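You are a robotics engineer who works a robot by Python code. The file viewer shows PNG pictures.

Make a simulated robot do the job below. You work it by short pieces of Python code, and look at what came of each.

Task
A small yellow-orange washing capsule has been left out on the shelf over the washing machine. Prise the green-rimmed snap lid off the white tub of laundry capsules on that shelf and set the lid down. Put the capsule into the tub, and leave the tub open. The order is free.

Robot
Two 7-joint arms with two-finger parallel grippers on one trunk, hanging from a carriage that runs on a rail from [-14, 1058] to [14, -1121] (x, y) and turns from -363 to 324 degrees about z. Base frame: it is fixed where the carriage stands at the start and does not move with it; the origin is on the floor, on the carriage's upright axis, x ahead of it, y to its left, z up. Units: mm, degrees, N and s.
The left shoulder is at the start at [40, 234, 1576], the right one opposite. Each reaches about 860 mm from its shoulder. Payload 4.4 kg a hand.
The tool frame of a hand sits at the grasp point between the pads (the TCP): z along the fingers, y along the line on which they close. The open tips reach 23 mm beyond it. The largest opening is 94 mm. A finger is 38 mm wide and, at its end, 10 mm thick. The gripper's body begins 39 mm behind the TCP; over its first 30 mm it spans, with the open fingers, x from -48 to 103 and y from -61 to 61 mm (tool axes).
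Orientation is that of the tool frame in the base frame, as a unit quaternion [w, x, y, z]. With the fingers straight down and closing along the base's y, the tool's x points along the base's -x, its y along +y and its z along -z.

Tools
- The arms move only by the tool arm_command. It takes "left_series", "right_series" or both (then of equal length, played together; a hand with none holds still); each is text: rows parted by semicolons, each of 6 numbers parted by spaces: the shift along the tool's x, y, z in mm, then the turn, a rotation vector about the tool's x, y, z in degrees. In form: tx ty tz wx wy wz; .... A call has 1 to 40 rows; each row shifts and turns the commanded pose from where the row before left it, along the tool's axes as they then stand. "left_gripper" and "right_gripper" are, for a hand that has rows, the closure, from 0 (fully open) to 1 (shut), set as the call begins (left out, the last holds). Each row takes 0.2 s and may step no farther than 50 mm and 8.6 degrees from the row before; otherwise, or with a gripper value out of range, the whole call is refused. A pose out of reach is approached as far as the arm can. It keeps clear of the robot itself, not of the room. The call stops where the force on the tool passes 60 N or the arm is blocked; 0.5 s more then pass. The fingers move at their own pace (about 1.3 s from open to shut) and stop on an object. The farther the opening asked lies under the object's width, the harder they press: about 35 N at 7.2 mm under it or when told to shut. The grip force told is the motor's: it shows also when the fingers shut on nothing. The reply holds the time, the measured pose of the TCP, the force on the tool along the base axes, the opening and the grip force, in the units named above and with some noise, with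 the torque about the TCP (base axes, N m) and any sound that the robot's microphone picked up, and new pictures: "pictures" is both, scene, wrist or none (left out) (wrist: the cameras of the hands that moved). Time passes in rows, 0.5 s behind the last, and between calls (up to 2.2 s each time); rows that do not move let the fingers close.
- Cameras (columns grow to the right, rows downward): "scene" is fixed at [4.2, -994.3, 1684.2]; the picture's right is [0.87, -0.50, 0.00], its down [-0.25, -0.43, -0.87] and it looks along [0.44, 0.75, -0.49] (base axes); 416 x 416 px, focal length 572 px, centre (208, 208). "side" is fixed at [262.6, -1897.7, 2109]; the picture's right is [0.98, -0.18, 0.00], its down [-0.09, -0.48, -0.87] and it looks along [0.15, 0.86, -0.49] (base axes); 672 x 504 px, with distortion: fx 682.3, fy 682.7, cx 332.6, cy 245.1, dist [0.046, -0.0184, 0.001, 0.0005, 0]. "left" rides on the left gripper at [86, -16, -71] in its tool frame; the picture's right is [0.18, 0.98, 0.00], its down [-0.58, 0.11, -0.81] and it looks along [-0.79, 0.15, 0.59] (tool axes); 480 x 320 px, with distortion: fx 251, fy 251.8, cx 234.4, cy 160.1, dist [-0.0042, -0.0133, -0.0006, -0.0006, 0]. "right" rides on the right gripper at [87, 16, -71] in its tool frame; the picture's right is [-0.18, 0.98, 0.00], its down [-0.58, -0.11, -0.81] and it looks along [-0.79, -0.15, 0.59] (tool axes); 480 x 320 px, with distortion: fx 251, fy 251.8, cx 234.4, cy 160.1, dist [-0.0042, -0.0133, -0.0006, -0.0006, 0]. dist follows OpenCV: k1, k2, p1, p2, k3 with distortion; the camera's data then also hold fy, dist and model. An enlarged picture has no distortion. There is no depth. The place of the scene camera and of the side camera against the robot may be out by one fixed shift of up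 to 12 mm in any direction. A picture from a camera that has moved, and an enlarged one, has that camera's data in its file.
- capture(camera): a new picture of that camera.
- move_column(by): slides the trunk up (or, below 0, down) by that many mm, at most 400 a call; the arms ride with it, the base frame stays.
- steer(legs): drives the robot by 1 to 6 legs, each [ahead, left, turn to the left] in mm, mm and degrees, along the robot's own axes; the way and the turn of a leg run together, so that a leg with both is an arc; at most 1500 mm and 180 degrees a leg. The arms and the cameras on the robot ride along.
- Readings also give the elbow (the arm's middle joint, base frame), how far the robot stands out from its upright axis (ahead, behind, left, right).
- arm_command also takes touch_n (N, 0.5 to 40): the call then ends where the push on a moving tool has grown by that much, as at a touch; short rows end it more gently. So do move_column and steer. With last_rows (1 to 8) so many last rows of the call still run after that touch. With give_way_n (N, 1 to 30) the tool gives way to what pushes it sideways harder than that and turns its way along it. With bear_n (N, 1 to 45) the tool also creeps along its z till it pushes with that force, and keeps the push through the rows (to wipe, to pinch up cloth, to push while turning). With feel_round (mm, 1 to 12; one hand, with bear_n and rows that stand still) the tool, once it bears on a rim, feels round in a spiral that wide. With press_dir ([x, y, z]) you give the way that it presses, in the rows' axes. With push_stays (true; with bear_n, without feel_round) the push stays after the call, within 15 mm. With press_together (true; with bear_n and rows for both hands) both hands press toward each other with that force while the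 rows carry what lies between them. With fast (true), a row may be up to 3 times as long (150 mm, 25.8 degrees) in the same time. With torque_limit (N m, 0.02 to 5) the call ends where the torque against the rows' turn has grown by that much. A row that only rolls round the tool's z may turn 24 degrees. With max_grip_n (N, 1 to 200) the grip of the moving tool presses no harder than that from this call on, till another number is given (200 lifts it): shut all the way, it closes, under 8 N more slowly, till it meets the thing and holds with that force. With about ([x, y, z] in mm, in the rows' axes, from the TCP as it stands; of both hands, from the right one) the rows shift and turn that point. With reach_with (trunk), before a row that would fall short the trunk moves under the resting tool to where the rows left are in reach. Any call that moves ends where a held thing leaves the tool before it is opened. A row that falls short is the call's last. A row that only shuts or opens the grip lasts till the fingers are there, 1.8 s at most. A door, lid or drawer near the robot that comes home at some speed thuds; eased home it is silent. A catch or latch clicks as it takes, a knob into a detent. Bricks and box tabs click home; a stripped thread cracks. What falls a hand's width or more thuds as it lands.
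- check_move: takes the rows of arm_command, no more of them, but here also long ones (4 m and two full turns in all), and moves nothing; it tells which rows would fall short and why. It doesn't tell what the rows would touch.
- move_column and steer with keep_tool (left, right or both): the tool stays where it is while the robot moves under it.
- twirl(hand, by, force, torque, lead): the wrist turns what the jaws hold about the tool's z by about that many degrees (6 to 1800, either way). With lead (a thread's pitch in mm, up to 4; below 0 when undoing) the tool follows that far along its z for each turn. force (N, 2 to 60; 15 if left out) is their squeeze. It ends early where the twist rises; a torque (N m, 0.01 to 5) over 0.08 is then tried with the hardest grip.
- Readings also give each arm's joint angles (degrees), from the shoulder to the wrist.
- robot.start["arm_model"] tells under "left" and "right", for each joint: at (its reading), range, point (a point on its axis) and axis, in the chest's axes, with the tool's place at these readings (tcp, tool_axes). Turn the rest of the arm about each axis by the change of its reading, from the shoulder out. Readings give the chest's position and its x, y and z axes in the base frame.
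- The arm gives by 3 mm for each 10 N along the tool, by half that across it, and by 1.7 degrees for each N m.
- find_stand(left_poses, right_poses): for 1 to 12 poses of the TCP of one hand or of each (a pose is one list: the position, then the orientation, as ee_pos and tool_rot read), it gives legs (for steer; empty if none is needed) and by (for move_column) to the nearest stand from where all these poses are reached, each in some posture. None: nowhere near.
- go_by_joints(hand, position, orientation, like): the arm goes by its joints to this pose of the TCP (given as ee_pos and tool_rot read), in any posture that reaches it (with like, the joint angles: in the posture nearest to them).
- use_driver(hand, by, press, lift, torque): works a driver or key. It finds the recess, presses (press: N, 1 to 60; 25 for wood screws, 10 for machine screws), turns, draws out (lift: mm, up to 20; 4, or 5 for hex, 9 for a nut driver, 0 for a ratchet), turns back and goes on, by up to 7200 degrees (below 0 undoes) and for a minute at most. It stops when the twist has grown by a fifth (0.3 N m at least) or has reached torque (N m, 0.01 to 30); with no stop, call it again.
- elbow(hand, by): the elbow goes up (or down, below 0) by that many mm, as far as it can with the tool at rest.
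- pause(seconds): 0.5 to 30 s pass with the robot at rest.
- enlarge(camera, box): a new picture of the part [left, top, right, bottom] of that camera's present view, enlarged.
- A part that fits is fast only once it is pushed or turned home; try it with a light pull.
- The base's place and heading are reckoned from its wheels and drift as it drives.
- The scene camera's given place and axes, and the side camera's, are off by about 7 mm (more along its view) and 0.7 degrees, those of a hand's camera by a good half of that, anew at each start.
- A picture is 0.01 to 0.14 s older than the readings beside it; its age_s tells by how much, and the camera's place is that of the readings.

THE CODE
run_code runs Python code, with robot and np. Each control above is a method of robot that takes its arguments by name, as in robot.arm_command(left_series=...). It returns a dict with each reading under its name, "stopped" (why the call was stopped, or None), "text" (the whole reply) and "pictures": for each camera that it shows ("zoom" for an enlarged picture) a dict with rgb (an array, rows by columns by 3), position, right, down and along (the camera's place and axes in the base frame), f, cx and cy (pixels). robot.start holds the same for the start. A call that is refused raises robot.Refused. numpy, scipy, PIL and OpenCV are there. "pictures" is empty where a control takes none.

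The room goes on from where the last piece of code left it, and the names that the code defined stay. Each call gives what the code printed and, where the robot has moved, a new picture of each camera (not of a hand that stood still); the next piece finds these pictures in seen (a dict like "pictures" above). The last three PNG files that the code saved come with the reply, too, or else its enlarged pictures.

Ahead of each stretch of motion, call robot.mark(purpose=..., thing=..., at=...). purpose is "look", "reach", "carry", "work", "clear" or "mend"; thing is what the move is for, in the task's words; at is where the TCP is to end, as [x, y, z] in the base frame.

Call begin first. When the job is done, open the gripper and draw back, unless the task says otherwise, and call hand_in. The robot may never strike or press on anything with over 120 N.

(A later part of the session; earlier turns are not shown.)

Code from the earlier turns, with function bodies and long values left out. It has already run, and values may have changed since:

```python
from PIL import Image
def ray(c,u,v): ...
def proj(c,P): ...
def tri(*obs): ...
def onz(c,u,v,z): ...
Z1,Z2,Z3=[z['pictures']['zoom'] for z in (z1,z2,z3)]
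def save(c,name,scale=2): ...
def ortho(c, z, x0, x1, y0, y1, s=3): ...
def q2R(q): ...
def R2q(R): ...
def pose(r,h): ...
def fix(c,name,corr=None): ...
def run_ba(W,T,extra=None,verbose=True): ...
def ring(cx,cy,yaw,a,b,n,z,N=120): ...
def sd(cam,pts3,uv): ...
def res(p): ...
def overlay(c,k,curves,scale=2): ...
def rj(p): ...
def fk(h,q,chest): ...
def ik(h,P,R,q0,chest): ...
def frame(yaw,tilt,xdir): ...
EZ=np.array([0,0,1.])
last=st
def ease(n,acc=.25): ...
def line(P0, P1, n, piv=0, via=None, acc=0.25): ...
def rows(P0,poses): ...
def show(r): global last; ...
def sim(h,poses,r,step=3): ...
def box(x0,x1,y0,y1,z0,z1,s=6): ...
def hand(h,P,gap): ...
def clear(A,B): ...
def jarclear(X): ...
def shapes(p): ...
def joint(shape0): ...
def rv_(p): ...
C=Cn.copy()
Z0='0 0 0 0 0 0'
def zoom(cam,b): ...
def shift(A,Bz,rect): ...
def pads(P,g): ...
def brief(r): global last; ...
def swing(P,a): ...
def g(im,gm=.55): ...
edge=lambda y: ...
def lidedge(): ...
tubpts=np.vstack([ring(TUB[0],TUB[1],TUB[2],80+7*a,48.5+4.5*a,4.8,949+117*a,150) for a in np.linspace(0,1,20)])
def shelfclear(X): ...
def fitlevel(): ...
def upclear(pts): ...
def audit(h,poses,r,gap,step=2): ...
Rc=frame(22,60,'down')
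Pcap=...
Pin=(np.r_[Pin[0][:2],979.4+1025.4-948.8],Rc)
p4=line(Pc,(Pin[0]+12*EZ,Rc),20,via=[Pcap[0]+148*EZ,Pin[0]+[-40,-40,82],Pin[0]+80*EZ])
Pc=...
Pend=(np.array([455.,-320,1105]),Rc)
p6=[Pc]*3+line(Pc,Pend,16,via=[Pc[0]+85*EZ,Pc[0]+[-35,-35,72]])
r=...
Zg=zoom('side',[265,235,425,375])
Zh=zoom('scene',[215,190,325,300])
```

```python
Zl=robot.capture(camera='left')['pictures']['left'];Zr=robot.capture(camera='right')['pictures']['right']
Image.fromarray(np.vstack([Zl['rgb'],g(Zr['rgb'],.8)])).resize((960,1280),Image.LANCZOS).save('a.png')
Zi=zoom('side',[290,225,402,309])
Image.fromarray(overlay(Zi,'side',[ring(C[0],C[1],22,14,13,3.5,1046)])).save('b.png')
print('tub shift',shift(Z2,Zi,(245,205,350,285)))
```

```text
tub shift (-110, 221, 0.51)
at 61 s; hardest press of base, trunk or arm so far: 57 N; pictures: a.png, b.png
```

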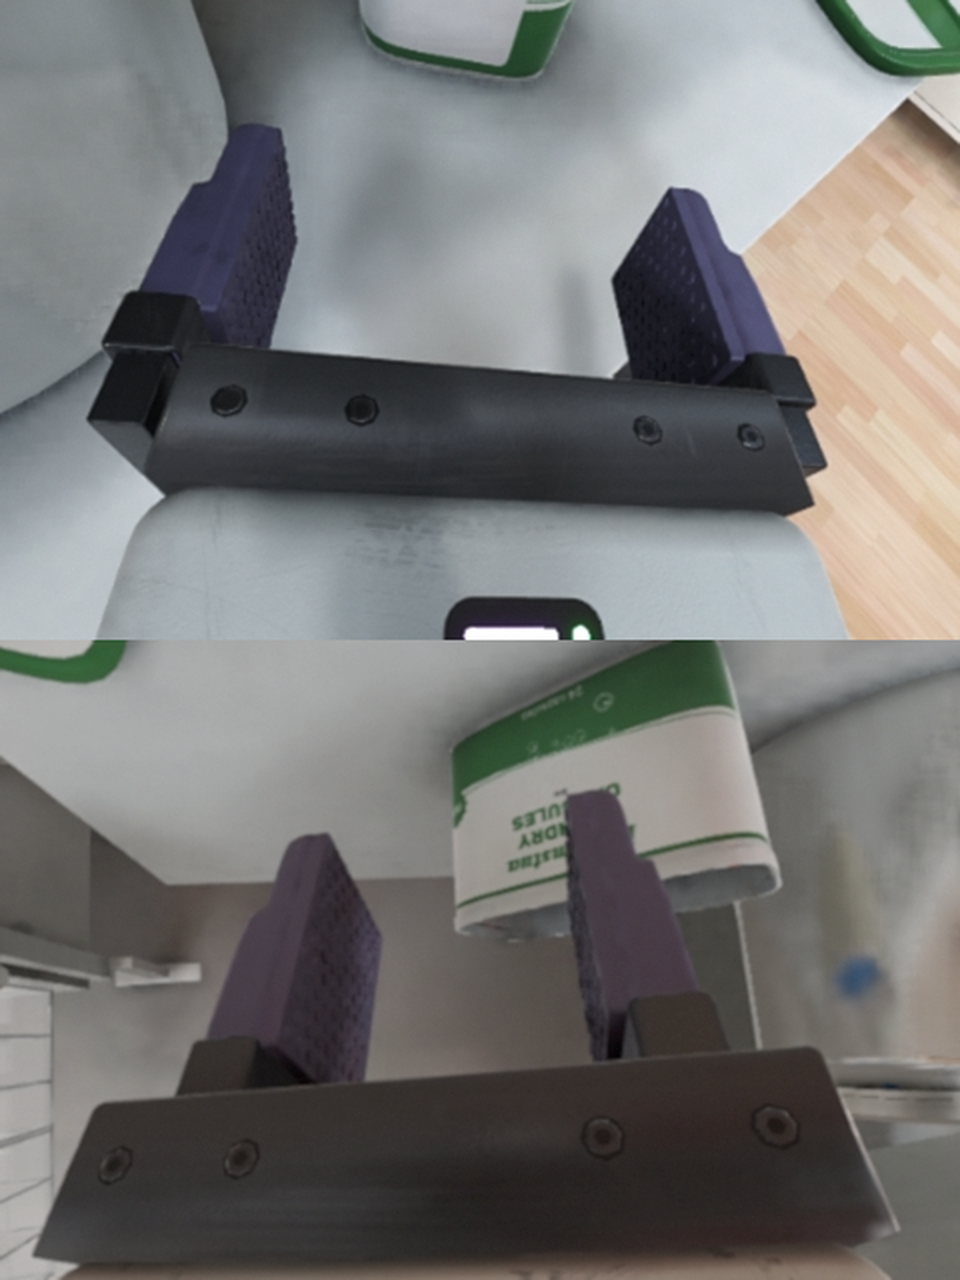

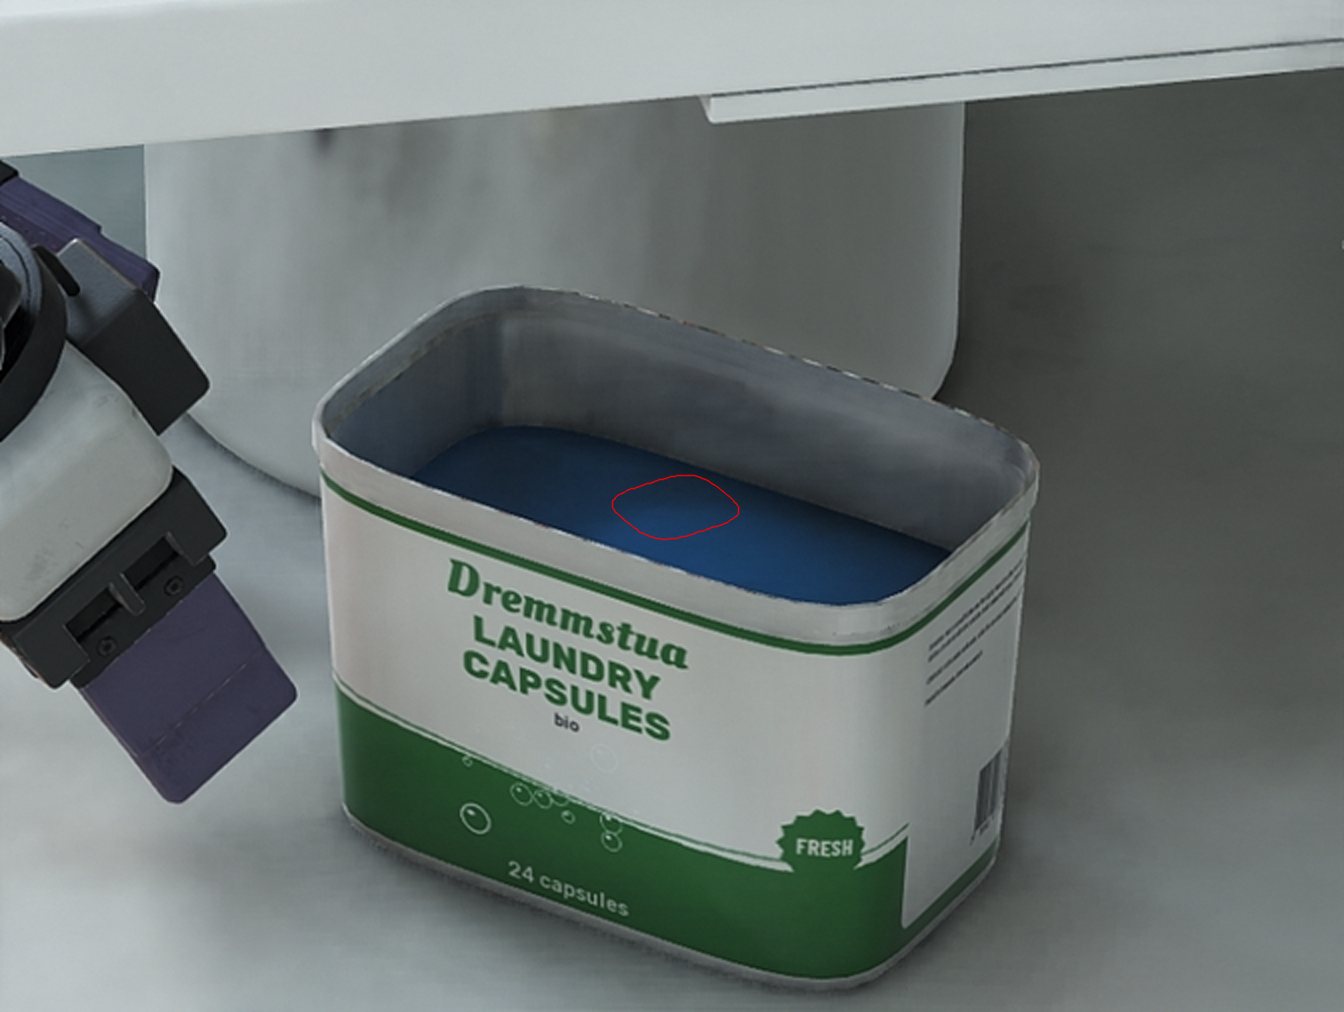

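Request:
hand_in()

```text
Handed in.
```

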